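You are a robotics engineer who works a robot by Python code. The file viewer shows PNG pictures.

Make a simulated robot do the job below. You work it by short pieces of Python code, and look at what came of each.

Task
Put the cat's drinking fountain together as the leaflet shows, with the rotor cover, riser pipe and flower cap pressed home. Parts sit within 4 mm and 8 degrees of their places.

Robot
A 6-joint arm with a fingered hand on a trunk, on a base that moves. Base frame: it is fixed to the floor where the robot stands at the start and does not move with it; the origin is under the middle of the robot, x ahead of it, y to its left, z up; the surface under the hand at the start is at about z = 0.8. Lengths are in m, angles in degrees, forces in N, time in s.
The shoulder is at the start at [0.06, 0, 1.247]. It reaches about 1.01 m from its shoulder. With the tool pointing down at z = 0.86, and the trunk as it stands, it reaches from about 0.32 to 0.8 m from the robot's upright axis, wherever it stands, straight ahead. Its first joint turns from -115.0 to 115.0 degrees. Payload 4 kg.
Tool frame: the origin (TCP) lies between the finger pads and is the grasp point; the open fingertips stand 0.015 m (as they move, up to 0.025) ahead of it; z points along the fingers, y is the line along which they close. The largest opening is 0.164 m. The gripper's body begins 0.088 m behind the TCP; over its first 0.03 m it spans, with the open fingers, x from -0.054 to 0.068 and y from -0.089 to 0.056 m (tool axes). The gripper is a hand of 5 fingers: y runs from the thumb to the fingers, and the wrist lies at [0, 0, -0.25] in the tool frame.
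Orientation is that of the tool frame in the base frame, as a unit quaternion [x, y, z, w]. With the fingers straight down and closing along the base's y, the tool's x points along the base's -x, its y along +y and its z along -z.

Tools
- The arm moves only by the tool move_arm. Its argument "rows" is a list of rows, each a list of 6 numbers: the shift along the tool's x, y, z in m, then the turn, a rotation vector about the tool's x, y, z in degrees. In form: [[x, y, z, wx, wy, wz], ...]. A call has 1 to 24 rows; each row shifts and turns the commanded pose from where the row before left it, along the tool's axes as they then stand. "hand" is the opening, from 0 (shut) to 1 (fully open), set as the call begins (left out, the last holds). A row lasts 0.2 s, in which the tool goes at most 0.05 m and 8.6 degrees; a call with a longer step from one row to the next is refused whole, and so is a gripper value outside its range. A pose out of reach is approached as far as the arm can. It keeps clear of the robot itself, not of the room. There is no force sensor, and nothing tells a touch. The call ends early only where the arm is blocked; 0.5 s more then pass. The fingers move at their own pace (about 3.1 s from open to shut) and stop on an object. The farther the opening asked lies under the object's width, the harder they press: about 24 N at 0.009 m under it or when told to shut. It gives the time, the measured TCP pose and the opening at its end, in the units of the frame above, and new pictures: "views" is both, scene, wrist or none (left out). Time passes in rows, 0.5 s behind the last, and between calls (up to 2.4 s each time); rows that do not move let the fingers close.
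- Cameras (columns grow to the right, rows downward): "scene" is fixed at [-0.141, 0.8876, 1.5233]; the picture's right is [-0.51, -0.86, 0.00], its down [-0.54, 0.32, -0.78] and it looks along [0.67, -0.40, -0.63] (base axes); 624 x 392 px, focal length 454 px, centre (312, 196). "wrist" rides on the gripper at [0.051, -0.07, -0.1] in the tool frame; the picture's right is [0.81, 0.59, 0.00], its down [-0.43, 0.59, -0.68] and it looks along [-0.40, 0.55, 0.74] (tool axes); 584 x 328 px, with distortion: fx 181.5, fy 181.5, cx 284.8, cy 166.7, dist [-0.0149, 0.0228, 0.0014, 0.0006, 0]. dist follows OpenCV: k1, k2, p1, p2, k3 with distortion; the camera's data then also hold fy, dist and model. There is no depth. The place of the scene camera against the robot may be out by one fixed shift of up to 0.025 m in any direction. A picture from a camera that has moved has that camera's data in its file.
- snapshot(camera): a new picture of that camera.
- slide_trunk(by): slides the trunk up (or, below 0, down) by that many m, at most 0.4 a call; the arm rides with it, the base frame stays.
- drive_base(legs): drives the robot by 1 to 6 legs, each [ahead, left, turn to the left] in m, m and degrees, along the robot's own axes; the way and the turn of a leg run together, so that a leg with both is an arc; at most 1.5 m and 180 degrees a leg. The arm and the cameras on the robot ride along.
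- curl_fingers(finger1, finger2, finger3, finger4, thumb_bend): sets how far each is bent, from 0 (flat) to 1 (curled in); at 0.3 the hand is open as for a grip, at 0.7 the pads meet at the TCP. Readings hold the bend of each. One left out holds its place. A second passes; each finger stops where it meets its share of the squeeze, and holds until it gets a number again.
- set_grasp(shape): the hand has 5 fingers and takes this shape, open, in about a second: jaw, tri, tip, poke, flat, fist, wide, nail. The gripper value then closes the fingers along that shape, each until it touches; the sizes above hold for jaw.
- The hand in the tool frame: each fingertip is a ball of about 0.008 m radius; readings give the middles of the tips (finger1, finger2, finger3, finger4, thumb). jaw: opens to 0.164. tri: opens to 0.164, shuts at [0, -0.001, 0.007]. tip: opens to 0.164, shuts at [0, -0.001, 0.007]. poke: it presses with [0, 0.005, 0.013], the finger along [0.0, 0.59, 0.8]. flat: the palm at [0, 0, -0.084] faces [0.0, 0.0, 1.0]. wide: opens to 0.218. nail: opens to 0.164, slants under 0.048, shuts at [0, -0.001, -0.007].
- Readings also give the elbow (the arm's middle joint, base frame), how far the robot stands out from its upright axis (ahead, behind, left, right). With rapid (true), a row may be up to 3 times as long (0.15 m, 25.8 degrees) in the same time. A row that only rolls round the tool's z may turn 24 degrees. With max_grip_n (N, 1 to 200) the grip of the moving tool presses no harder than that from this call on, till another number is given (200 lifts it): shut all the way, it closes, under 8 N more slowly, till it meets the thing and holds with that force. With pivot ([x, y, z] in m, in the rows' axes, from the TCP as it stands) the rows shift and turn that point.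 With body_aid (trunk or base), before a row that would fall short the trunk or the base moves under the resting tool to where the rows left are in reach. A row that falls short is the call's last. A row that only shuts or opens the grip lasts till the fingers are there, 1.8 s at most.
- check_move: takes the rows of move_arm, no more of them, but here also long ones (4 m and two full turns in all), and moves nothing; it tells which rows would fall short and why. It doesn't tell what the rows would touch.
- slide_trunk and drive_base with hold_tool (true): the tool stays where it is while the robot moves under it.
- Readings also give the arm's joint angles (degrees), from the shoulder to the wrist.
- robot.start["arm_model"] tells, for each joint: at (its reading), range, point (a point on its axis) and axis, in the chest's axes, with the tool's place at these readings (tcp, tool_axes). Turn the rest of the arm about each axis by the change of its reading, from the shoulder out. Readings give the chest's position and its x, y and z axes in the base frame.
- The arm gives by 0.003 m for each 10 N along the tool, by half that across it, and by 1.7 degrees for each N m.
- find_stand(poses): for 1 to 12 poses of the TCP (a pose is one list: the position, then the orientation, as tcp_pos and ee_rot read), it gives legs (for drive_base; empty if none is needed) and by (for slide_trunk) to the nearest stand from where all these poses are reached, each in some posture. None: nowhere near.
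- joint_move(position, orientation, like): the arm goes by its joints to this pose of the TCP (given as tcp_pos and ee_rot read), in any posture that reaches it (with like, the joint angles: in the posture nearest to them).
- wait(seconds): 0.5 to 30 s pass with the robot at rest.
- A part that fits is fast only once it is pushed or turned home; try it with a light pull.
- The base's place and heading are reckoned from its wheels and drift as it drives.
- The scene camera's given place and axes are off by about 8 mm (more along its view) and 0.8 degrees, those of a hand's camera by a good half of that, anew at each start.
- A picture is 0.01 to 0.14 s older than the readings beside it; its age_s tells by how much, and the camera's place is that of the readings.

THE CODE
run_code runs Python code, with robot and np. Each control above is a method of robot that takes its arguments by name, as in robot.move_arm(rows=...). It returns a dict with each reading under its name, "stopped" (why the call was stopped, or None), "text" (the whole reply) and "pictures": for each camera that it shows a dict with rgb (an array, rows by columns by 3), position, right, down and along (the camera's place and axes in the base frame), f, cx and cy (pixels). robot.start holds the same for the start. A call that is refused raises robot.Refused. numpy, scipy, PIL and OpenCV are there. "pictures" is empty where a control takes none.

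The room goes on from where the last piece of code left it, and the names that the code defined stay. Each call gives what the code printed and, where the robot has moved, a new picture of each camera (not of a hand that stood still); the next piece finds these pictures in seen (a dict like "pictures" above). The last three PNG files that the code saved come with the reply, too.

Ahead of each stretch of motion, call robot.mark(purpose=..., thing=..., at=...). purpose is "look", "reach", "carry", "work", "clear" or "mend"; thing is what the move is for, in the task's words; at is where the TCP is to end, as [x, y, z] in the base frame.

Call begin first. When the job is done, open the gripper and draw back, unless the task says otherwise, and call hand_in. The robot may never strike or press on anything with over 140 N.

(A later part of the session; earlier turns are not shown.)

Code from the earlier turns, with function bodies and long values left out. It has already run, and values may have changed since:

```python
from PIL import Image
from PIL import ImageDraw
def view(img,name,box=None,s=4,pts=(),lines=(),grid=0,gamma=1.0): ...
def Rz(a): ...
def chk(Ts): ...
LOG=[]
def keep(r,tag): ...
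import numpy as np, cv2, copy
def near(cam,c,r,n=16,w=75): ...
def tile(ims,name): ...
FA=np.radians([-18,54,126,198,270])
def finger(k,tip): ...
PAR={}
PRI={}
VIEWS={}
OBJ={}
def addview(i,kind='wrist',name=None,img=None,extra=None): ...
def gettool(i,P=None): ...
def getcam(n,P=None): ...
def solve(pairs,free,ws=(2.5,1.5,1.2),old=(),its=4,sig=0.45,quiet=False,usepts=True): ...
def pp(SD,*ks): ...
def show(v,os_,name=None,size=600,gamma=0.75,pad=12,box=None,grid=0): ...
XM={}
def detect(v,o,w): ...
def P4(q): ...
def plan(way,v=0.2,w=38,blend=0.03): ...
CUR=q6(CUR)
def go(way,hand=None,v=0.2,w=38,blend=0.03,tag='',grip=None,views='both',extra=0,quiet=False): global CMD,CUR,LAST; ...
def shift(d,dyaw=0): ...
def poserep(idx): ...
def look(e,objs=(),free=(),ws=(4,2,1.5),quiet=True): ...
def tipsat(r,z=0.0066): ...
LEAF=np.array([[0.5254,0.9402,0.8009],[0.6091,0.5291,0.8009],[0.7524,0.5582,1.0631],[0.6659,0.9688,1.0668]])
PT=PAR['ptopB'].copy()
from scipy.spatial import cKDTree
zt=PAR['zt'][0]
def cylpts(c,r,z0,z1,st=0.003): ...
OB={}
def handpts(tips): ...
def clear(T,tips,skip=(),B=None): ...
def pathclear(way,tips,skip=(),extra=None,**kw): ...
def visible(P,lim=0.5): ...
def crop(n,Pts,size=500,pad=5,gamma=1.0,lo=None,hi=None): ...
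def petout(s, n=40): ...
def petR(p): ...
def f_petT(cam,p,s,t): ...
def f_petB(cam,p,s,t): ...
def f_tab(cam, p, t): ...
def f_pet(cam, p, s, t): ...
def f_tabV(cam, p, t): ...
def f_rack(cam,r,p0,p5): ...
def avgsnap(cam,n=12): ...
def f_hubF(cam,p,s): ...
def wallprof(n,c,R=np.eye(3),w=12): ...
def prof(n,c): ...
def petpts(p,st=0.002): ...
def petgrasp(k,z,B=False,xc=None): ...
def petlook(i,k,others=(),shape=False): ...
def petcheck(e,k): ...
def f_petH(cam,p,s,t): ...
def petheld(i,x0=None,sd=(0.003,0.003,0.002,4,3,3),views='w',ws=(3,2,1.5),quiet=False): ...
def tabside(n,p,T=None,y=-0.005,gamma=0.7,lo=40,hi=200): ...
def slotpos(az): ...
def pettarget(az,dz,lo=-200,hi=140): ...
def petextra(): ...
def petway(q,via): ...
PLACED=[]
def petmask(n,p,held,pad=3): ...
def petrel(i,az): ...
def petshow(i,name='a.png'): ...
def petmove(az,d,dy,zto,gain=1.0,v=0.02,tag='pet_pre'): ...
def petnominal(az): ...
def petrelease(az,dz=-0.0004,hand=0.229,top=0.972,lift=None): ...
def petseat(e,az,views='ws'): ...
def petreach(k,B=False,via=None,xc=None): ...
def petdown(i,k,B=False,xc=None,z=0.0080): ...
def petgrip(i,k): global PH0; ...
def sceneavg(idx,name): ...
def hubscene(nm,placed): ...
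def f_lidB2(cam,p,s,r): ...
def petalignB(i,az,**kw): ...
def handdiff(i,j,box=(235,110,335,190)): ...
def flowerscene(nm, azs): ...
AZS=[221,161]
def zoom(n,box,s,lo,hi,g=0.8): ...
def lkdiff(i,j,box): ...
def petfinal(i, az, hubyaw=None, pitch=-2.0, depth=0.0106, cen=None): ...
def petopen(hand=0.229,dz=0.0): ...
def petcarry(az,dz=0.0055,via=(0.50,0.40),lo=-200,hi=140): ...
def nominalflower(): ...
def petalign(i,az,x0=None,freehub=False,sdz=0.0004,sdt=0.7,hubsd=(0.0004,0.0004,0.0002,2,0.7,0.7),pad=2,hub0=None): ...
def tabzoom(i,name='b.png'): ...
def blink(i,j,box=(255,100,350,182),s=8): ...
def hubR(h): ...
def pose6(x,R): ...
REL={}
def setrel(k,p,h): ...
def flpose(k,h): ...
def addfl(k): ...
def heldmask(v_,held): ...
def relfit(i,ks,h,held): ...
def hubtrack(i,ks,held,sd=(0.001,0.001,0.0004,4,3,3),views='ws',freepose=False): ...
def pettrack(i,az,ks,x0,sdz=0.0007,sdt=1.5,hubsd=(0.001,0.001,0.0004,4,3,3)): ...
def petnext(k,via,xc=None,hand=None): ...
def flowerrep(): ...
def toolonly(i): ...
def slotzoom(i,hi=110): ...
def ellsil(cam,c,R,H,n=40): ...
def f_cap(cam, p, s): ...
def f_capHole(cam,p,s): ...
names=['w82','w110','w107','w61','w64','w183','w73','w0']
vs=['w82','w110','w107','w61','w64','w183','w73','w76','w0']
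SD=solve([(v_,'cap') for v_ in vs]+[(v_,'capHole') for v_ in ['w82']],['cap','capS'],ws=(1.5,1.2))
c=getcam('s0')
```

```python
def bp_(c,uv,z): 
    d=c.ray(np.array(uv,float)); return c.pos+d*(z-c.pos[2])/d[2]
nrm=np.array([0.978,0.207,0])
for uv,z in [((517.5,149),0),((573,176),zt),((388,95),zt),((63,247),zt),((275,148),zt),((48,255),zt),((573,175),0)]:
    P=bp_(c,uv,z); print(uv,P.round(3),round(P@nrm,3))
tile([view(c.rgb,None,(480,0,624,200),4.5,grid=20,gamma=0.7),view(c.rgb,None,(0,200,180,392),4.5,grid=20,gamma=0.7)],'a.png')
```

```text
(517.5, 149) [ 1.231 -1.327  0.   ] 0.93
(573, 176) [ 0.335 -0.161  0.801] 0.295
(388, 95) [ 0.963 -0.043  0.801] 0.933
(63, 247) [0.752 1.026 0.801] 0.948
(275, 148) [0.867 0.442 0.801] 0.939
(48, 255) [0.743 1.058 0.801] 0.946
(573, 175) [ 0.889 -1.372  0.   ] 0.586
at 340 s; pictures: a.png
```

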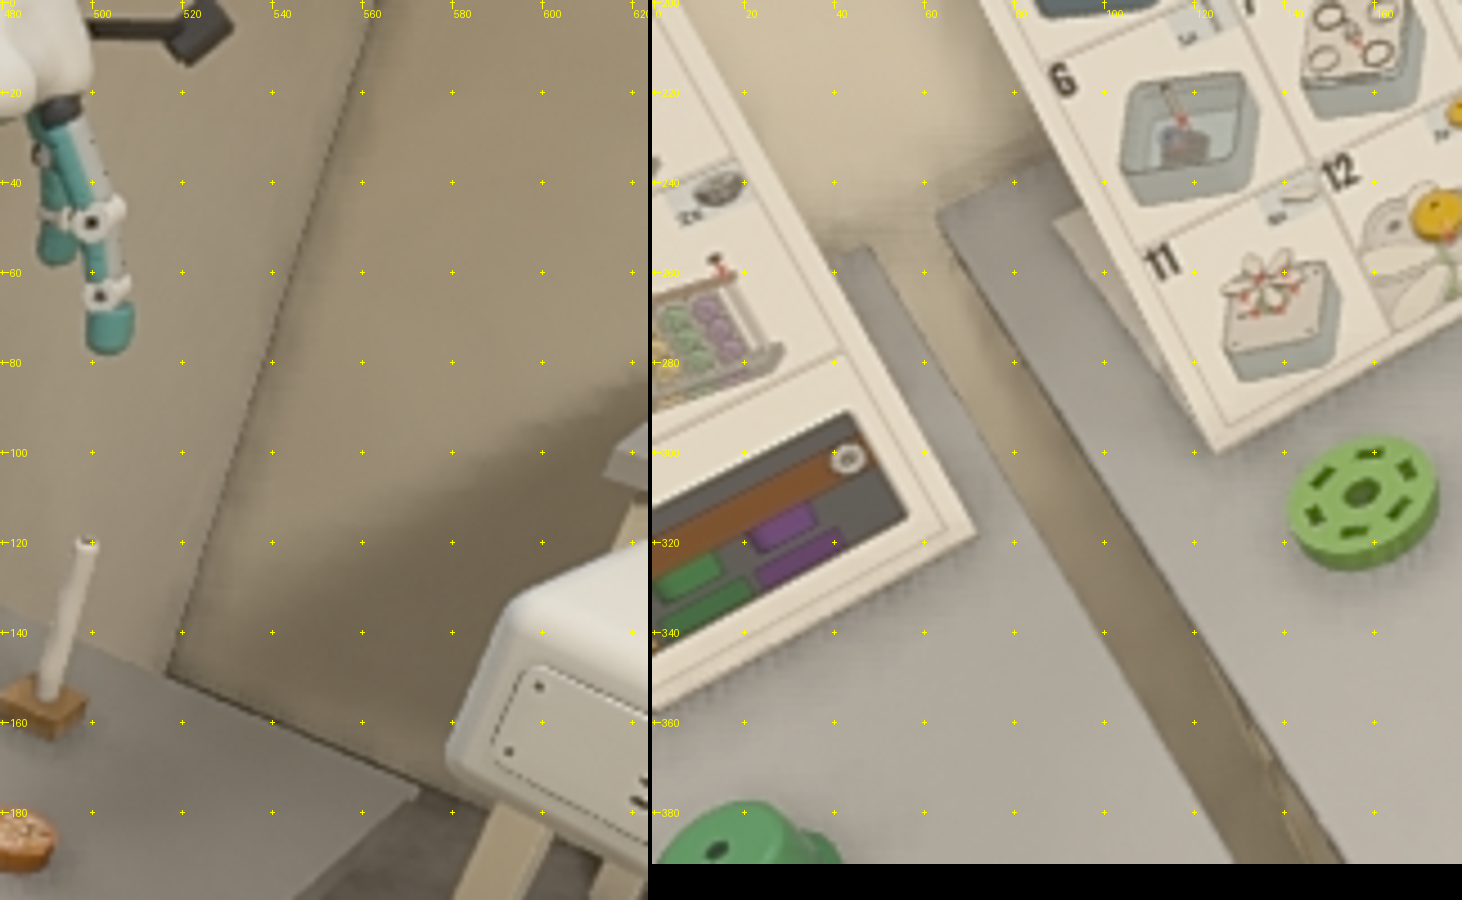

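```python
nW=np.array([np.cos(np.radians(11.17)),np.sin(np.radians(11.17)),0]); tW=np.array([-nW[1],nW[0],0])
for P in ([0.963,-0.043,0],[0.752,1.026,0],[0.867,0.442,0],[1.231,-1.327,0],[0.335,-0.161,0],list(PAR['cap'][:3])): print(np.round([np.dot(P,nW),np.dot(P,tW)],4))
def occl_table(c,P):
    s=(zt-c.pos[2])/(P[:,2]-c.pos[2]); X=c.pos+(P-c.pos)*s[:,None]
    return (s>0)&(s<1)&(X@nW>0.297)&(X@nW<0.937)&(X@tW>-0.227)
Jn=np.array([0.95*nW+t*tW for t in np.linspace(-1.54,-0.3,60)]); Cn=np.array([0.95*nW-1.54*tW+[0,0,z] for z in np.linspace(0,1.2,60)])
res=[]
for n,V in VIEWS.items():
    if V['kind']!='wrist': continue
    c=getcam(n); o=[]
    for P in (Jn,Cn):
        fr=((P-c.pos)@c.R[:,2])/np.linalg.norm(P-c.pos,axis=1)>0.45
        U=np.round(np.clip(c.proj(P),-1e4,1e4)).astype(int); ok=fr&(U[:,0]>=0)&(U[:,0]<584)&(U[:,1]>=0)&(U[:,1]<328)&~occl_table(c,P)
        m=c.mask if c.mask is not None else V['mask0']
        o.append(int((~m[U[ok,1],U[ok,0]]).sum()))
    if sum(o)>0: res.append((n,o,c.pos.round(2).tolist()))
print(sorted(res,key=lambda t:-t[1][0])[:12]); print(sorted(res,key=lambda t:-t[1][1])[:20])
```

```text
[ 0.9364 -0.2287]
[0.9365 0.8609]
[0.9362 0.2657]
[ 0.9506 -1.5403]
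[ 0.2975 -0.2228]
[0.8867 0.334 ]
[('w48', [13, 0], [0.47, -0.12, 1.08]), ('w49', [13, 0], [0.48, -0.12, 1.04]), ('w52', [13, 0], [0.48, -0.12, 1.04]), ('w51', [12, 0], [0.47, -0.12, 1.0]), ('w90', [10, 3], [0.42, 0.08, 0.96]), ('w129', [10, 0], [0.6, -0.12, 0.95]), ('w130', [10, 0], [0.6, -0.12, 0.93]), ('w131', [10, 0], [0.6, -0.12, 0.93]), ('w133', [10, 0], [0.6, -0.12, 0.93]), ('w134', [10, 0], [0.6, -0.12, 0.93]), ('w135', [10, 0], [0.6, -0.12, 0.93]), ('w136', [0, 1], [0.31, 0.75, 1.05])]
[('w141', [0, 4], [0.31, 0.74, 1.07]), ('w90', [10, 3], [0.42, 0.08, 0.96]), ('w176', [0, 3], [0.3, 0.67, 1.05]), ('w177', [0, 3], [0.3, 0.67, 1.04]), ('w178', [0, 3], [0.29, 0.67, 1.05]), ('w175', [0, 2], [0.29, 0.67, 1.05]), ('w179', [0, 2], [0.29, 0.67, 1.04]), ('w180', [0, 2], [0.3, 0.67, 1.04]), ('w136', [0, 1], [0.31, 0.75, 1.05]), ('w137', [0, 1], [0.31, 0.74, 1.05]), ('w48', [13, 0], [0.47, -0.12, 1.08]), ('w49', [13, 0], [0.48, -0.12, 1.04]), ('w51', [12, 0], [0.47, -0.12, 1.0]), ('w52', [13, 0], [0.48, -0.12, 1.04]), ('w129', [10, 0], [0.6, -0.12, 0.95]), ('w130', [10, 0], [0.6, -0.12, 0.93]), ('w131', [10, 0], [0.6, -0.12, 0.93]), ('w133', [10, 0], [0.6, -0.12, 0.93]), ('w134', [10, 0], [0.6, -0.12, 0.93]), ('w135', [10, 0], [0.6, -0.12, 0.93])]
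at 340 s; pictures: none, as the robot has not moved
```

```python
ims=[]
for n in ['w48','w129','w90']:
    c=getcam(n); P=np.array([0.95*nW+t*tW for t in np.linspace(-1.6,-0.2,60)])
    fr=((P-c.pos)@c.R[:,2])/np.linalg.norm(P-c.pos,axis=1)>0.42; U=c.proj(P[fr]); print(n,U[[0,-1]].round(0))
    lines=[c.proj(P[fr]+nW*d) for d in (0.0,0.05)]
    ims.append(view(c.rgb,None,None,1.5,lines=lines,gamma=0.7))
tile(ims[:2],'a.png'); tile(ims[2:],'b.png')
```

```text
w48 [[ -67. -231.]
 [ 211.   76.]]
w129 [[ -56. -263.]
 [ 226.   71.]]
w90 [[ -2. 122.]
 [253. 122.]]
at 340 s; pictures: a.png, b.png
```

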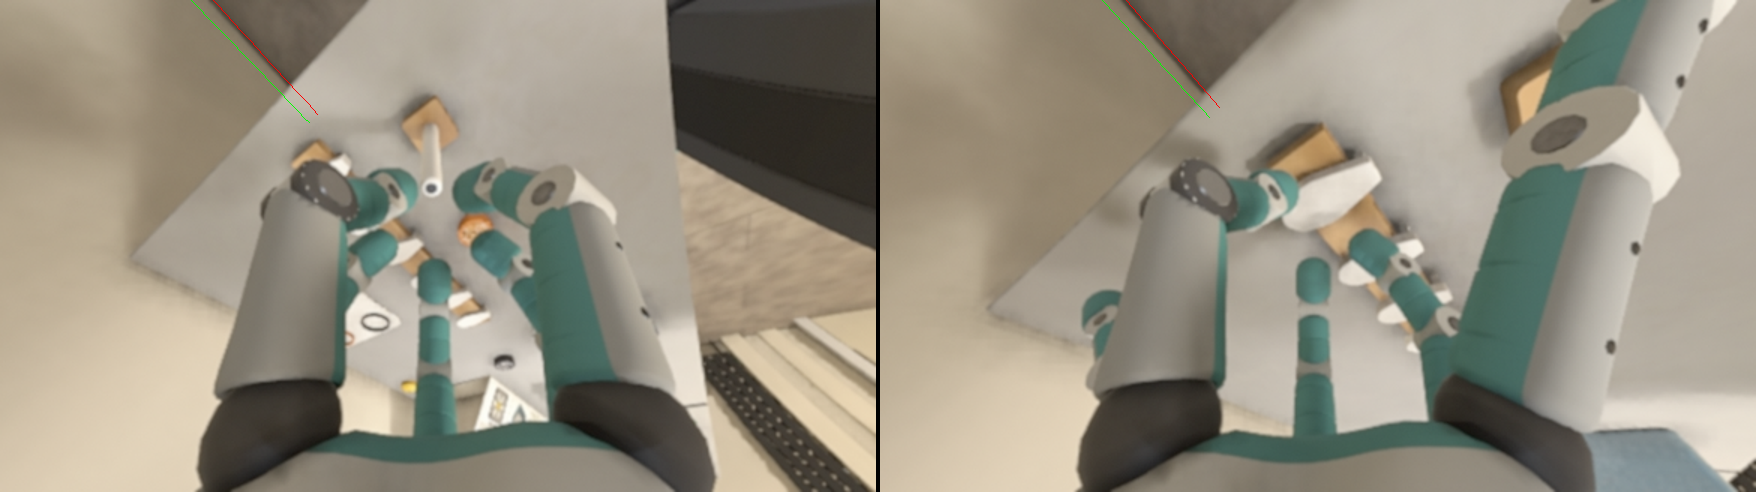

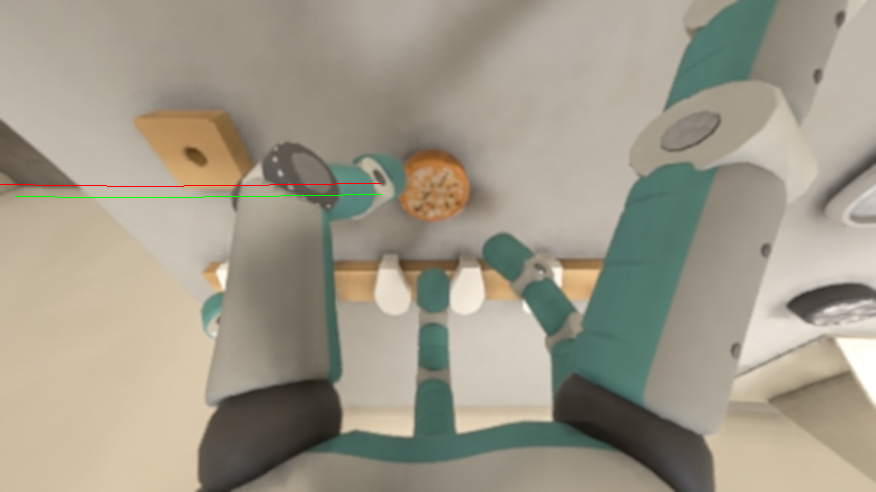

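```python
from scipy.ndimage import map_coordinates
for n in ['w48','w49','w51','w52','w129','w130','w133','w135','w90']:
    c=getcam(n); g=np.asarray(c.rgb,float).mean(-1); ds=np.arange(0.90,1.02,0.002); prof=[]
    for t in np.linspace(-1.5,-0.25,120):
        P=ds[:,None]*nW+t*tW
        if (((P-c.pos)@c.R[:,2])/np.linalg.norm(P-c.pos,axis=1)<0.45).any(): continue
        if occl_table(c,P).any() or occl_table(c,P+0.03*tW).any(): continue
        U=c.proj(P)
        if U.min()<1 or U[:,0].max()>582 or U[:,1].max()>326: continue
        prof.append(map_coordinates(g,[U[:,1],U[:,0]],order=3))
    if not prof: print(n,'none'); continue
    p=np.mean(prof,0); d=np.gradient(p); j=d.argmax(); print(n,len(prof),'edge at',ds[j].round(3),'darkest',ds[p.argmin()].round(3),p[::4].round(0))
# hand envelope
for r in (0.0275,0.033,0.036):
    J=finger(4,tipsat(r)[4]); print(r,np.round(J*1e3,1).tolist())
print(np.degrees(FA))
```

```text
w48 20 edge at 0.96 darkest 0.952 [58. 57. 55. 53. 51. 48. 41. 42. 68. 83. 86. 88. 89. 90. 90.]
w49 19 edge at 0.962 darkest 0.954 [59. 58. 56. 54. 51. 49. 44. 40. 62. 81. 86. 88. 90. 91. 91.]
w51 19 edge at 0.962 darkest 0.954 [63. 62. 60. 58. 56. 54. 49. 43. 65. 84. 89. 92. 93. 93. 93.]
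w52 20 edge at 0.964 darkest 0.956 [60. 59. 57. 54. 52. 50. 46. 40. 59. 80. 85. 87. 89. 90. 91.]
w129 21 edge at 0.962 darkest 0.956 [59. 58. 57. 55. 52. 50. 47. 41. 64. 83. 86. 89. 90. 90. 90.]
w130 21 edge at 0.962 darkest 0.954 [58. 58. 56. 54. 52. 50. 47. 41. 66. 83. 86. 88. 89. 89. 90.]
w133 21 edge at 0.96 darkest 0.954 [59. 58. 57. 55. 52. 50. 46. 43. 70. 84. 87. 89. 90. 90. 90.]
w135 21 edge at 0.962 darkest 0.954 [60. 60. 58. 56. 54. 51. 47. 43. 69. 85. 88. 91. 92. 92. 93.]
w90 13 edge at 0.96 darkest 0.948 [ 66.  66.  66.  66.  65.  64.  62.  73. 102. 120. 125. 128. 134. 139. 141.]
0.0275 [[-0.0, -46.0, -86.0], [-0.0, -54.4, -34.7], [-0.0, -41.3, -3.3], [-0.0, -27.5, 6.6]]
0.033 [[-0.0, -46.0, -86.0], [-0.0, -58.3, -35.5], [-0.0, -46.7, -3.5], [-0.0, -33.0, 6.6]]
0.036 [[-0.0, -46.0, -86.0], [-0.0, -60.2, -36.0], [-0.0, -49.5, -3.7], [-0.0, -36.0, 6.6]]
[-18.  54. 126. 198. 270.]
at 340 s; pictures: none, as the robot has not moved
```

```python
CAPC=PAR['cap'][:3].copy()
o=OB['leaflet']; m=(o@tW<0.41); q=o[m]; print(len(o),np.round([(q@nW).min(),(q@nW).max(),(o@tW).min()],3))
for z in (0.805,0.85,0.9,0.95,1.0,1.05):
    s=q[np.abs(q[:,2]-z)<0.004]; print(z,np.unique((s@nW).round(2)))
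for tl in (0,2,4):
    rv=-tl*tW[:2]
    print(tl,chk([P4(np.r_[CAPC[:2],0.90,-7,rv]),P4(np.r_[CAPC[:2],0.86,-7,rv]),P4(np.r_[CAPC[:2],0.818,-7,rv])]))
ims=[]
for n in ['w0','w82','w183','w110']:
    c=getcam(n); U=c.proj(q[::3]); Uc=c.proj(CAPC[None])[0]
    box=(max(0,Uc[0]-40),max(0,Uc[1]-50),min(584,Uc[0]+140),min(328,Uc[1]+90))
    im=view(c.rgb,None,box,4,gamma=0.8); d=ImageDraw.Draw(im); b=[int(round(x)) for x in box]
    for u in U: x,y=(u[0]+0.5-b[0])*4,(u[1]+0.5-b[1])*4; d.point([x,y],fill=(255,0,0))
    ims.append(im)
tile(ims[:2],'a.png'); tile(ims[2:],'b.png')
```

```text
7500 [0.7   0.846 0.401]
0.805 [0.7]
0.85 [0.73]
0.9 [0.75 0.76]
0.95 [0.78 0.79]
1.0 [0.81]
1.05 [0.84]
0 every row is in reach
fingertips at the last pose, as now bent (base frame): [[0.715, 0.481, 0.812], [0.794, 0.52, 0.81], [0.823, 0.516, 0.81], [0.892, 0.459, 0.812], [0.804, 0.474, 0.81]]
2 every row is in reach
fingertips at the last pose, as now bent (base frame): [[0.715, 0.481, 0.809], [0.795, 0.52, 0.81], [0.823, 0.516, 0.81], [0.893, 0.459, 0.814], [0.804, 0.474, 0.809]]
4 every row is in reach
fingertips at the last pose, as now bent (base frame): [[0.715, 0.481, 0.805], [0.795, 0.52, 0.809], [0.823, 0.516, 0.811], [0.892, 0.459, 0.817], [0.804, 0.474, 0.809]]
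at 340 s; pictures: scene, wrist, a.png, b.png
```

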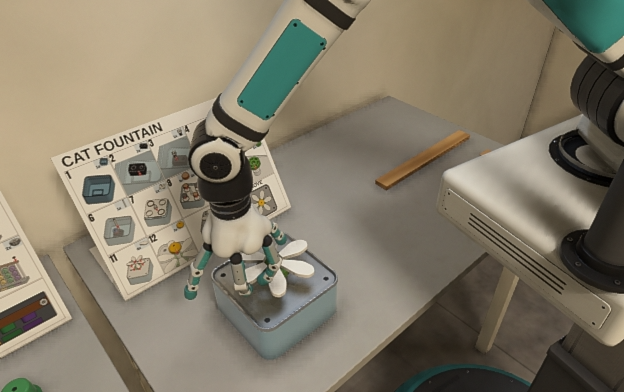

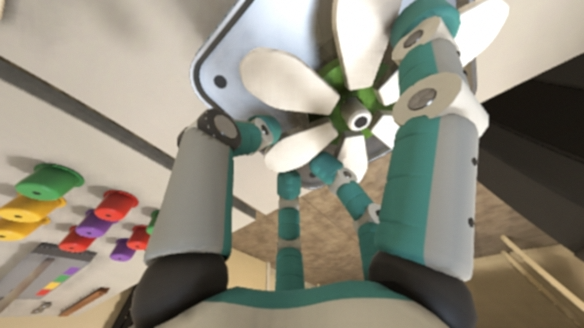

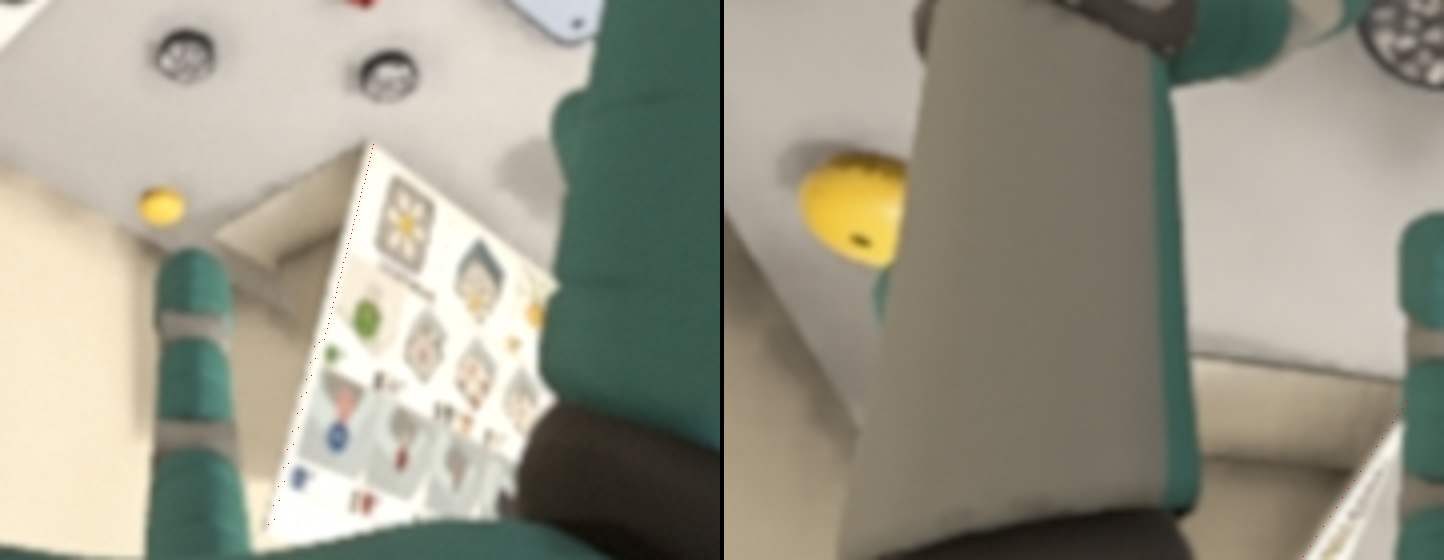

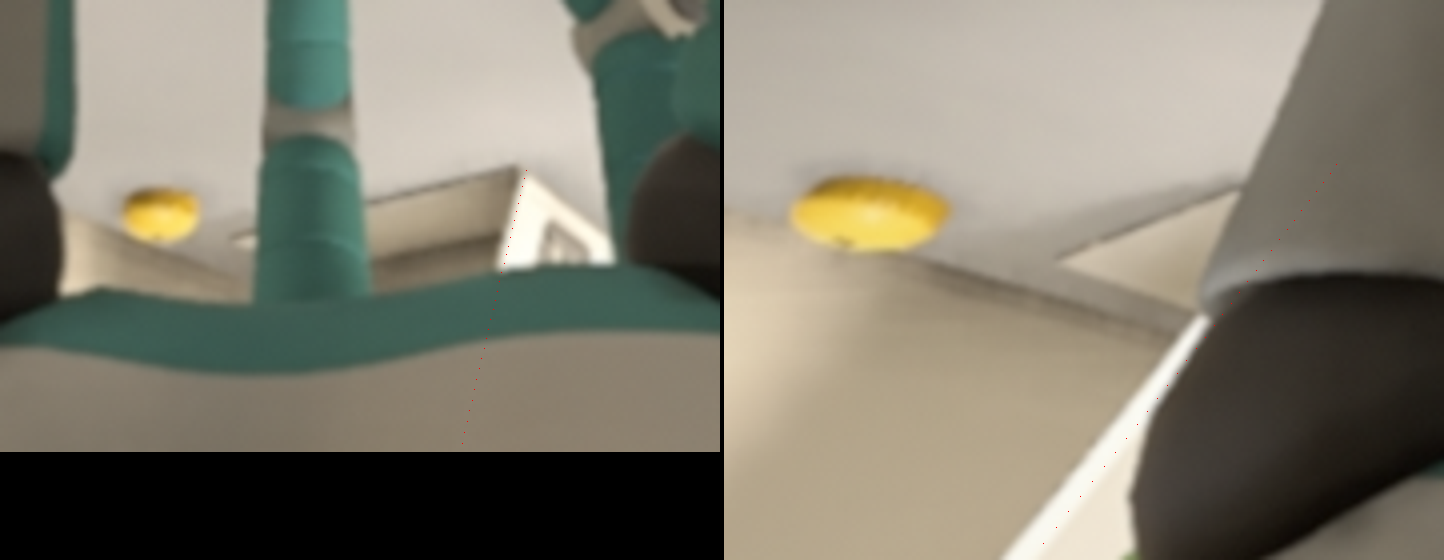

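```python
e=go([shift([0,0,0.014]),shift([0,0,0.043])+np.r_[0,0,0,0,-CUR[4]*0.5,-CUR[5]*0.5]],v=0.04,blend=0.002,tag='pet6_up')
i=look(e); print(i)
```

```text
#192 pet6_up t=341.6 tcp [0.3528 0.7449 0.9781] d_cmd(mm) [ 1.9 -0.2 -1. ] w 0.0342 | cam-derived d(mm) [3.  0.6 1.4] rot [-0.06 -0.04 -0.22] bend [0.0, 0.62, 0.62, 0.0, 0.61]
192
at 342 s; pictures: scene, wrist
```

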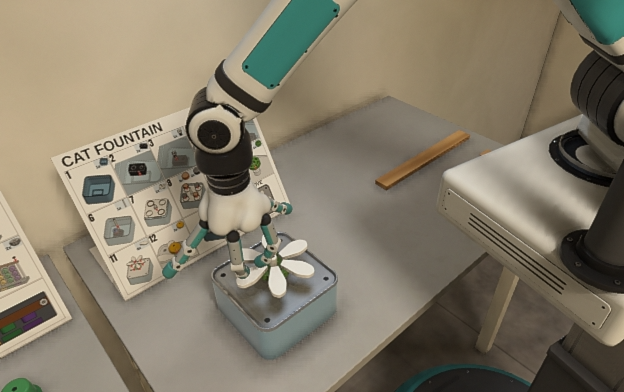

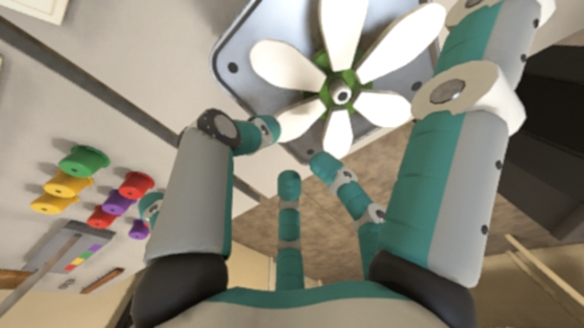

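```python
i=192; n='w192'
PRI['p%d'%i]=(np.zeros(6),np.array([0.001]*3+[0.002]*3))
if len(AZS)==5:
    AZS.append(101); h=PAR['hubW']; k0=AZS.index(281)
    R0=Rz(180); REL[5]=(R0@REL[k0][0],R0@REL[k0][1]); PLACED.append(flpose(5,h)); addfl(5)
XM.pop(n,None); detect(n,'ptopB',3); XM[n]=heldmask(n,None)
for p in PLACED: XM[n]=XM[n]|petmask(n,p,False,7)
solve([(n,'lidB')],['p%d'%i],ws=(3,2,1.5),old=[(n,'ptopB')]); poserep([i])
hubtrack(i,range(5),None)
flowerrep()
tile([show(n,['flr%d'%k for k in range(6)]+['lidB','ptopB'],size=800),show('s192',['flr%d'%k for k in range(6)]+['ptopB'],size=700)],'a.png')
print(OBJ['petW'] if 'petW' in OBJ else None, [k for k in OBJ if 'pet' in k])
```

```text
w192/lidB:35,0.13
192 [-0.3 -0.5 -1. ] [ 0.02 -0.02  0.05] | [0.7 0.3 1.5] [0.04 0.01 0.05] | [2.7 0.1 0.4] [-0.04 -0.07 -0.17]
w192/flr0:36,0.19 w192/flr1:36,0.13 w192/flr2:25,0.12 w192/flr3:42,0.21 w192/flr4:42,0.09 s192/flr0:42,0.08 s192/flr1:36,0.16 s192/flr2:3,0.41 s192/flr3:10,0.25 s192/flr4:41,0.07
 hub [  0.2  -0.7 119.3] [101.2  -0.1   0.1]
  petal 221 root [2.  0.2 1.8] middle [ 1.9 -0.1 -0.1] yaw -0.6 pitch up -3.7 roll 0.9
  petal 161 root [1.2 0.9 2. ] middle [ 1.2  1.  -0.3] yaw 0.2 pitch up -4.4 roll -0.5
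  petal 341 root [ 1.6 -1.1  0.8] middle [ 1.6 -1.  -0.8] yaw 0.2 pitch up -3.1 roll -0.2
  petal 41 root [ 0.8 -0.7  1.9] middle [ 0.7 -0.4 -0.3] yaw 0.6 pitch up -4.2 roll -1.6
  petal 281 root [2.3 0.1 1.8] middle [ 2.2 -0.1 -0.4] yaw -0.3 pitch up -4.3 roll 0.5
  petal 101 root [ 0.8 -0.1  1.8] middle [ 0.7 -0.3 -0.5] yaw -0.3 pitch up -4.4 roll 0.7
None ['petT0', 'petB0', 'petT1', 'petB1', 'petT2', 'petB2', 'petT3', 'petB3', 'petT4', 'petB4', 'petT5', 'petB5', 'petHT', 'petHB', 'petWT']
at 342 s; pictures: a.png
```

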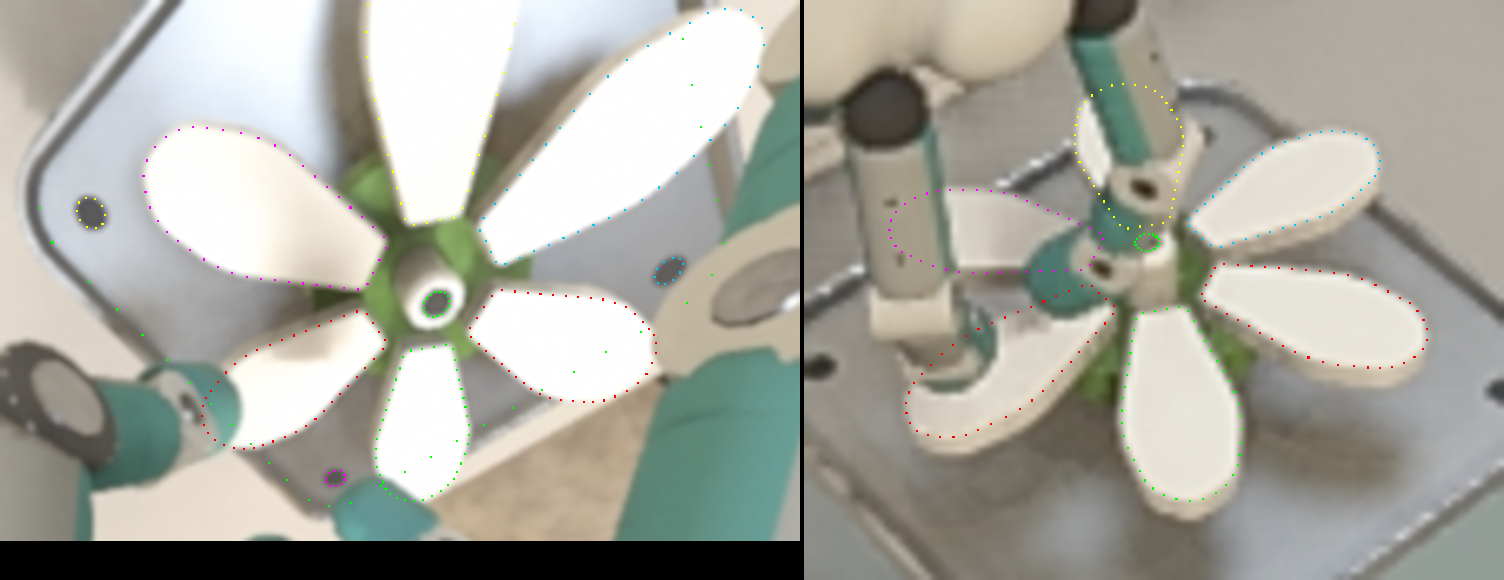

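```python
am=robot.start['arm_model']; print(am)
def NT(n,t): return (n*nW+t*tW)[:2]
g=np.stack(np.meshgrid(np.arange(0.1,0.6,0.004),np.arange(0.78,1.3,0.004)),-1).reshape(-1,2)
OB['wall']=0.9565*nW+g[:,:1]*tW+g[:,1:]*[0,0,1]
g=np.stack(np.meshgrid(np.arange(0.70,0.90,0.003),np.arange(0.399,0.45,0.003)),-1).reshape(-1,2)
OB['stand']=g[:,:1]*nW+g[:,1:]*tW+[0,0,zt+0.004]
OB['cap']=cylpts(CAPC,0.0195,zt,zt+0.009); 
o=OB['leaflet']; 
ex=LEAF[1]-LEAF[0]; ed=np.array([LEAF[1]+(LEAF[2]-LEAF[1])*s for s in np.linspace(0,1,150)])-0.003*tW
OB['leafedge']=ed
for yaw in (-15,-7,1):
  for r in (0.033,0.036):
    T=P4(np.r_[CAPC[:2],0.818,yaw,0,0]); B=handpts(tipsat(r))
    print(yaw,r,[ (k,clear(T,None,[x for x in OB if x!=k],B)[::2]) for k in ('wall','leafedge','stand','cap')])
print([ (e['r']['chest position'],e['r']['tcp_pos'],e['r']['joint angles']) for e in (LOG[61],LOG[62],LOG[82])])
```

```text
{'at': [-15.78, 14.49, 0.0, 112.59, 0.01, 52.91, -74.22], 'range': [[-112.0, 112.0], [-18.0, 155.0], [0.0, 0.0], [2.0, 147.0], [-164.0, 164.0], [-81.0, 81.0], [-172.0, 172.0]], 'point': [[0.0587, -0.0015, -0.0996], [0.0586, -0.0016, 0.0004], [0.0839, 0.0055, 0.1029], [0.1794, 0.0322, 0.3324], [0.3014, 0.0668, 0.2856], [0.5126, 0.1266, 0.1202], [0.5127, 0.1267, 0.0502]], 'axis': [[0.0012, 0.0013, -1.0], [-0.272, 0.9623, 0.0009], [0.0, 0.0, 0.0], [-0.272, 0.9623, 0.0009], [0.7684, 0.2178, -0.6017], [-0.2719, 0.9623, 0.0011], [0.0012, 0.0014, -1.0]], 'slides': [False, False, False, False, False, False, False], 'tcp': [0.5129, 0.127, -0.1298], 'tool_axes': [[-1.0, -0.0001, -0.0012], [-0.0001, 1.0, 0.0014], [0.0012, 0.0014, -1.0]]}
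-15 0.033 [('wall', (np.float64(5.3), 2)), ('leafedge', (np.float64(22.8), 6)), ('stand', (np.float64(14.5), 1)), ('cap', (np.float64(5.1), 1))]
-15 0.036 [('wall', (np.float64(3.7), 2)), ('leafedge', (np.float64(22.8), 6)), ('stand', (np.float64(12.6), 1)), ('cap', (np.float64(8.1), 1))]
-7 0.033 [('wall', (np.float64(9.6), 2)), ('leafedge', (np.float64(22.8), 6)), ('stand', (np.float64(15.7), 1)), ('cap', (np.float64(5.1), 4))]
-7 0.036 [('wall', (np.float64(8.1), 2)), ('leafedge', (np.float64(22.8), 6)), ('stand', (np.float64(13.7), 1)), ('cap', (np.float64(8.1), 4))]
1 0.033 [('wall', (np.float64(5.5), 3)), ('leafedge', (np.float64(22.8), 6)), ('stand', (np.float64(17.6), 1)), ('cap', (np.float64(5.1), 3))]
1 0.036 [('wall', (np.float64(3.9), 3)), ('leafedge', (np.float64(22.8), 6)), ('stand', (np.float64(15.7), 1)), ('cap', (np.float64(8.1), 4))]
[([0.0502, 0.2742, 1.2468], [0.7856, 0.1868, 0.8657], [7.3, 68.2, 0.0, 60.8, 0.1, 50.8, -109.1]), ([0.0502, 0.2742, 1.2468], [0.7876, 0.1884, 0.8207], [7.1, 73.9, 0.0, 56.8, 0.1, 49.0, -108.9]), ([0.0492, 0.2734, 1.2465], [0.6778, 0.3562, 0.8623], [-8.1, 54.3, 0.0, 90.3, 0.4, 35.3, -142.1])]
at 342 s; pictures: none, as the robot has not moved
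```

```python
SH=np.array([0.109,0.2735,1.247])
def forearm(q):
    T=P4(q); W=T[:3,3]-0.25*T[:3,2]; d=W-SH; L=min(np.linalg.norm(d),0.7605); a=np.arccos((0.355**2+L*L-0.406**2)/(2*0.355*L))
    u=d/np.linalg.norm(d); up=np.array([0,0,1.0])-u*u[2]; up/=np.linalg.norm(up); E=SH+0.355*(np.cos(a)*u+np.sin(a)*up)
    return np.array([W+(E-W)*s for s in np.linspace(0,1,30)])
def armclear(way,**kw):
    Q=plan(way,**kw); k=cKDTree(np.r_[OB['leaflet'],OB['leafedge']]); return min((round(k.query(forearm(q))[0].min()*1e3,1),q[:3].round(3).tolist()) for q in Q)
wayC=[[*NT(0.53,0.52),0.985,65,0,0],[*NT(0.66,0.29),0.95,8,0,0],[*NT(0.85,0.30),0.885,-7,0,0],[*NT(0.882,0.330),0.858,-7,0,0]]
for r in (0.035,0.06,0.09):
    print(r,pathclear(wayC if r<0.04 else wayC[:2] if r<0.07 else wayC[:1],tipsat(r),blend=0.08))
print(armclear(wayC,blend=0.08),len(plan(wayC,v=0.2,blend=0.08)))
print(chk([P4(q) for q in plan(wayC,v=0.2,blend=0.08)][:24]))
```

```text
0.035 (np.float64(13.3), 'wall', 2, [0.801, 0.495, 0.858, -7.0])
0.06 (np.float64(27.5), 'pipe', 2, [0.404, 0.645, 0.983, 72.877])
0.09 (np.float64(29.6), 'pipe', 2, [0.415, 0.622, 0.985, 67.206])
(np.float64(89.6), [0.801, 0.495, 0.858]) 20
every row is in reach
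fingertips at the last pose, as now bent (base frame): [[0.687, 0.472, 0.867], [0.79, 0.516, 0.85], [0.819, 0.512, 0.85], [0.909, 0.444, 0.865], [0.8, 0.469, 0.851]]
at 342 s; pictures: scene, wrist
```

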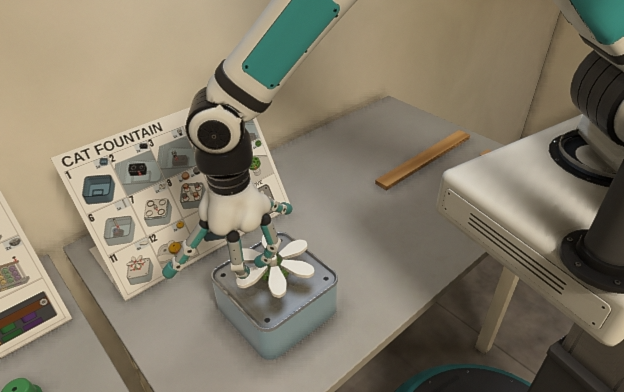

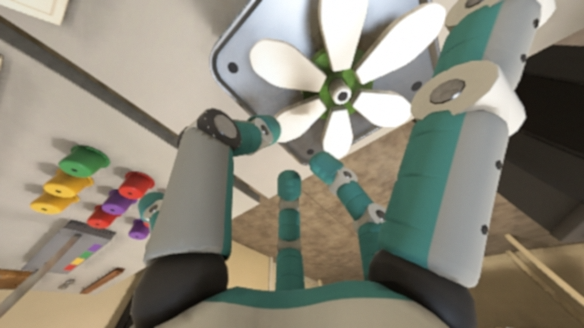

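```python
robot.mark(purpose='reach',thing='flower cap',at=[float(CAPC[0]),float(CAPC[1]),0.818])
r=robot.set_grasp(shape='jaw'); keep(r,'jaw'); print(r['stopped'],r['width'])
wayC[-1]=[*NT(0.879,0.329),0.858,-7,0,0]
e=go(wayC,hand=0.32,grip=10,v=0.19,blend=0.08,tag='cap_hover')
i=look(e); print(i,e['r']['joint angles'],e['r']['chest position'])
```

```text
None 0.1524
#194 cap_hover t=347.6 tcp [0.7988 0.4935 0.8572] d_cmd(mm) [ 0.2  0.5 -0.8] w 0.0516 | cam-derived d(mm) [ 0.3  0.9 -0.1] rot [ 0.05 -0.02  0.1 ] bend [0.57, 0.57, 0.57, 0.57, 0.57]
194 [-17.5, 79.0, 0.0, 40.8, 0.1, 60.0, -65.5] [0.0498, 0.2736, 1.2467]
at 348 s; pictures: scene, wrist
```

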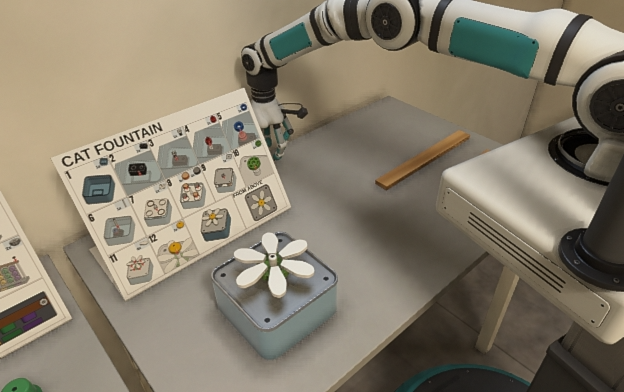

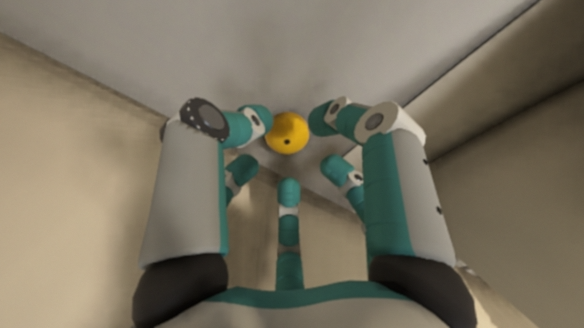

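```python
n='w194'; XM.pop(n,None)
PRI['p194']=(np.zeros(6),np.array([0.001]*3+[0.002]*3))
vs=['w82','w110','w107','w61','w64','w183','w73','w76','w0']
SD=solve([(n,'cap'),(n,'capHole')],['cap','capS'],ws=(4,2.5,1.5,1.2),old=[(v_,'cap') for v_ in vs]+[('w82','capHole')]); pp(SD)
c0=PAR['cap'].copy(); s0=PAR['capS'].copy()
PRI['cap']=(np.r_[c0[:2],zt,0,0],np.array([0.01,0.01,0.0001,0.01,0.01]))
SD=solve([(n,'cap'),(n,'capHole')],['cap','capS'],ws=(2,1.5,1.2)); pp(SD)
poserep([194])
tile([show(n,['cap','capHole'],size=600),crop(n,cylpts(PAR['cap'],0.022,zt,zt+0.016),600,gamma=0.7)],'a.png')
A=avgsnap('scene',12); addview(194,'scene','s194a',A)
tile([crop('s194a',cylpts(PT,0.085,0.92,0.94),800,gamma=1.0),show('s194a',['flr%d'%k for k in range(6)]+['ptopB'],size=700)],'b.png')
```

```text
w194/cap:27,0.54 w194/capHole:8,0.74
  cap [ 0.8052  0.4996  0.8006 -0.0002 -0.0004] sd(e-3) [ 0.1  0.1  0.1 10.  10. ]
  capS [0.0197 0.0077 0.0084 0.0026] sd(e-3) [0.1 0.4 0.4 0.2]
w194/cap:30,0.12 w194/capHole:12,0.03
  cap [ 0.806   0.4991  0.8013 -0.      0.    ] sd(e-3) [ 0.4  0.4  0.1 10.  10. ]
  capS [0.0209 0.0053 0.0115 0.0023] sd(e-3) [0.5 1.7 1.1 0.1]
194 [-0.1 -0.5 -0.2] [0. 0. 0.] | [-0.  -0.   0.5] [ 0.05 -0.02  0.09] | [ 0.2  0.5 -0.3] [ 0.05 -0.02  0.1 ]
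at 348 s; pictures: a.png, b.png
```

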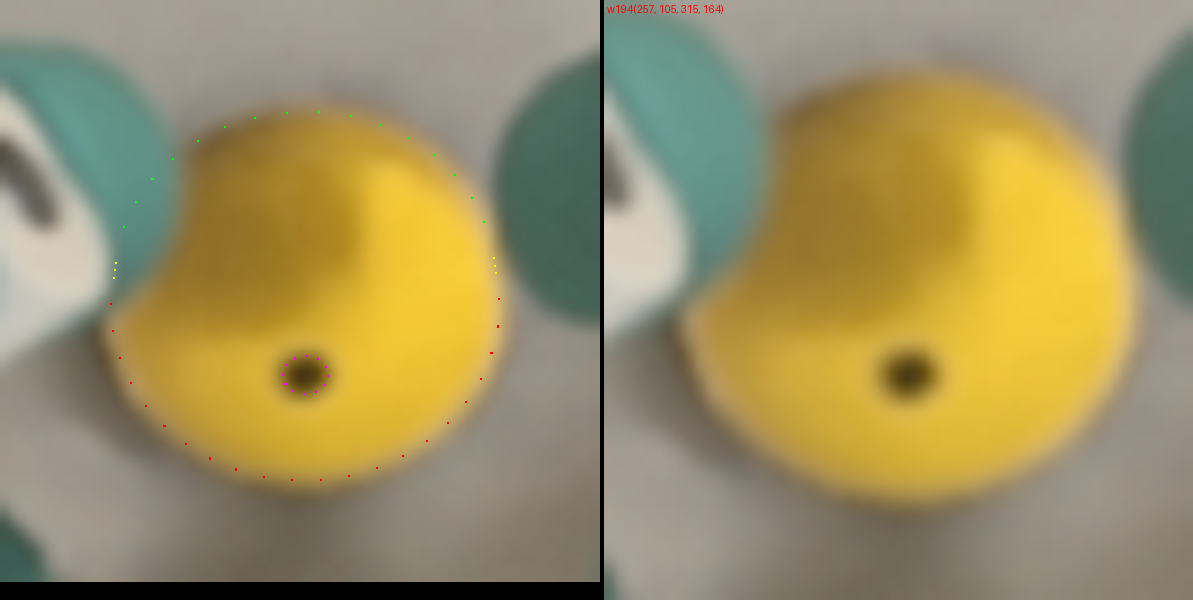

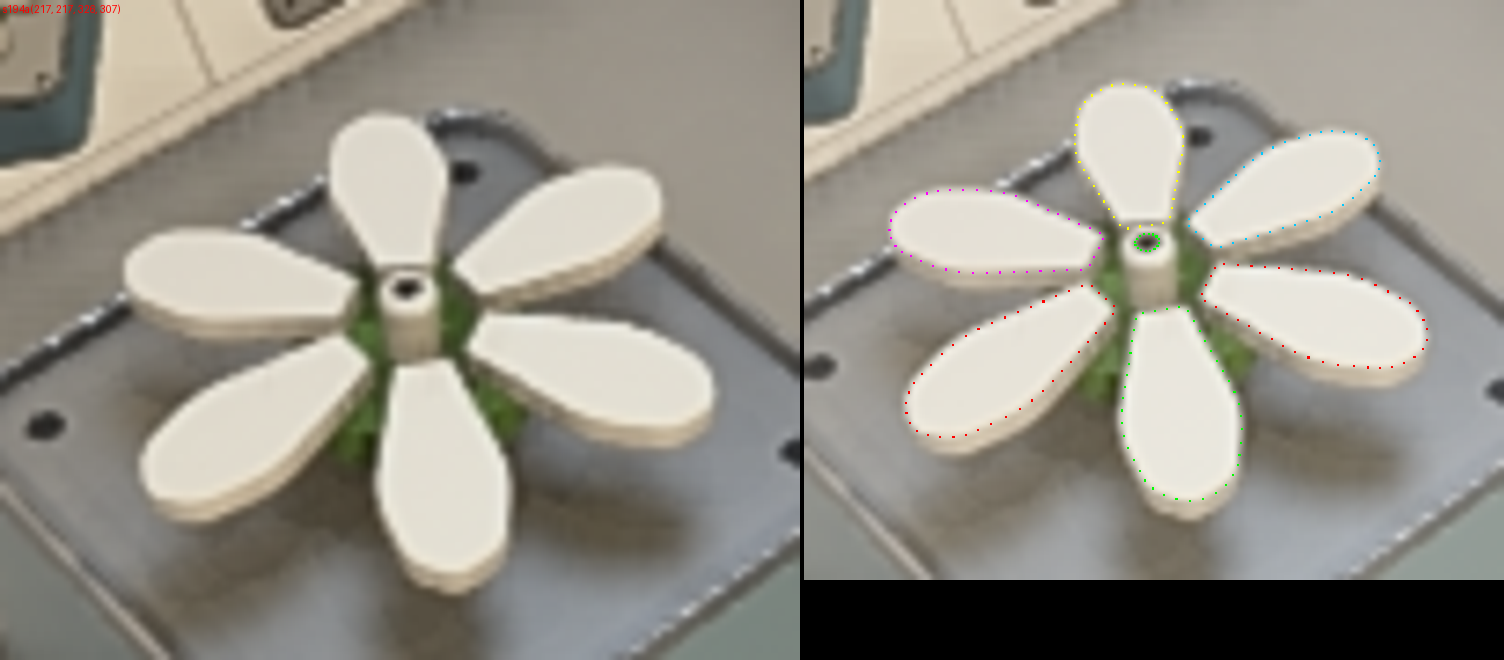

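```python
ims=[]
for n in ['w82','w62','w110','w64','w183']:
    c=getcam(n); cc=np.r_[0.8056,0.4994,zt]
    L=[c.proj(near(c,cc+[0,0,h],0.021,30,85)[0]) for h in (0,0.005,0.010)]
    U=c.proj(cylpts(cc,0.023,zt,zt+0.016)); box=(U[:,0].min()-2,U[:,1].min()-3,U[:,0].max()+2,U[:,1].max()+3); s=300/(box[2]-box[0])
    a=view(c.rgb,None,box,s,lines=L,gamma=0.8); b=view(c.rgb,None,box,s,gamma=0.8); o_=Image.new('RGB',(a.width,a.height*2)); o_.paste(a,(0,0)); o_.paste(b,(0,a.height)); ims.append(o_)
tile(ims,'a.png')
best=[]
Pl=np.array([LEAF[0]+(LEAF[1]-LEAF[0])*a+(LEAF[3]-LEAF[0])*b for a in (0.2,0.4) for b in (0.02,0.3)])
print(visible(Pl,0.9)[:8])
```

```text
[('w97', np.float64(0.452), np.float64(1.0), 36)]
at 348 s; pictures: a.png
```

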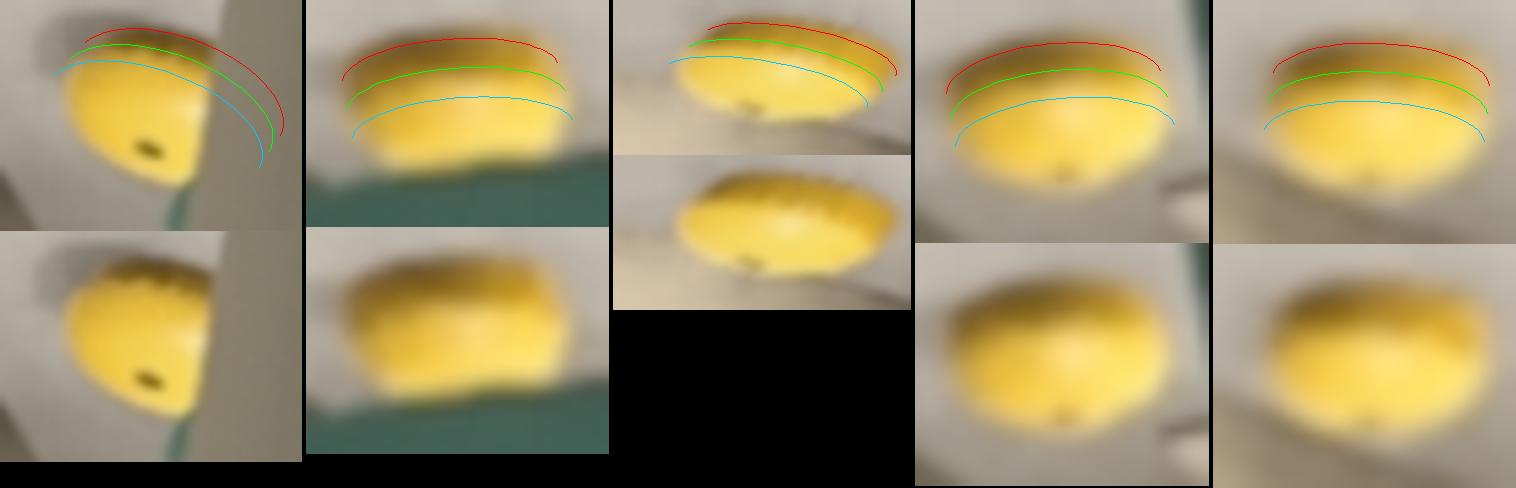

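```python
print(np.array(LOG[194]['r']['fingertips']))
d=gettool(194)[:3,3]-LOG[194]['cmd'][:3,3]
tg=np.r_[PAR['cap'][:2],zt+0.0146+0.0009]-d
way=[[tg[0],tg[1],0.838,-7,0,0],[*tg,-7,0,0]]
OB['cap']=cylpts(PAR['cap'],0.021,zt,zt+0.008)
print(tg,pathclear(way,tipsat(0.0342),blend=0.01),pathclear(way,tipsat(0.0342),skip=['cap'],blend=0.01))
e=go(way,v=0.045,blend=0.01,tag='cap_down'); i=look(e)
n='w%d'%i; PRI['p%d'%i]=(np.zeros(6),np.array([0.001]*3+[0.002]*3))
SD=solve([(n,'cap'),(n,'capHole')],['cap','capS','p%d'%i],ws=(3,2,1.5,1.2),old=[('w194','cap'),('w194','capHole')]); pp(SD); poserep([i])
print('cap minus tool',((PAR['cap'][:3]-gettool(i)[:3,3])*1e3).round(1)); print(np.array(e['r']['fingertips']))
tile([show(n,['cap','capHole'],size=600),crop(n,cylpts(PAR['cap'],0.04,zt,zt+0.016),700,gamma=0.7)],'a.png')
```

```text
[[ 0.0319 -0.0105  0.0056]
 [ 0.0204  0.0267  0.0074]
 [-0.0192  0.0267  0.0072]
 [-0.0316 -0.0095  0.0075]
 [ 0.0005 -0.0338  0.0072]]
[0.8058 0.4987 0.8171] (np.float64(4.3), 'cap', 2, [0.806, 0.499, 0.817, -7.0]) (np.float64(8.5), 'wall', 2, [0.806, 0.499, 0.817, -7.0])
#195 cap_down t=349.5 tcp [0.8076 0.4984 0.8174] d_cmd(mm) [ 1.8 -0.3  0.3] w 0.0516 | cam-derived d(mm) [1.2 0.1 0.9] rot [ 0.01 -0.13  0.14] bend [0.57, 0.57, 0.57, 0.57, 0.57]
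w195/cap:34,0.15 w195/capHole:12,0.07
  cap [ 0.8057  0.4989  0.8013 -0.      0.0001] sd(e-3) [ 0.2  0.2  0.1 10.  10. ]
  capS [0.0207 0.0064 0.0108 0.0024] sd(e-3) [0.2 0.6 0.4 0.1]
  p195 [-0.0012  0.0007  0.0001  0.0001 -0.0001  0.    ] sd(e-3) [0.2 0.3 0.5 2.  2.  2. ]
195 [ 1.1  0.4 -0.7] [-0.01 -0.01 -0.  ] | [ 0.5  0.7 -0. ] [-0.   -0.25  0.14] | [2.3 0.4 0.3] [ 0.01 -0.14  0.14]
cap minus tool [ -2.4  -0.2 -16.1]
[[ 0.0319 -0.0105  0.0056]
 [ 0.0204  0.0267  0.0074]
 [-0.0192  0.0267  0.0072]
 [-0.0316 -0.0095  0.0075]
 [ 0.0005 -0.0338  0.0072]]
at 349 s; pictures: scene, wrist, a.png
```

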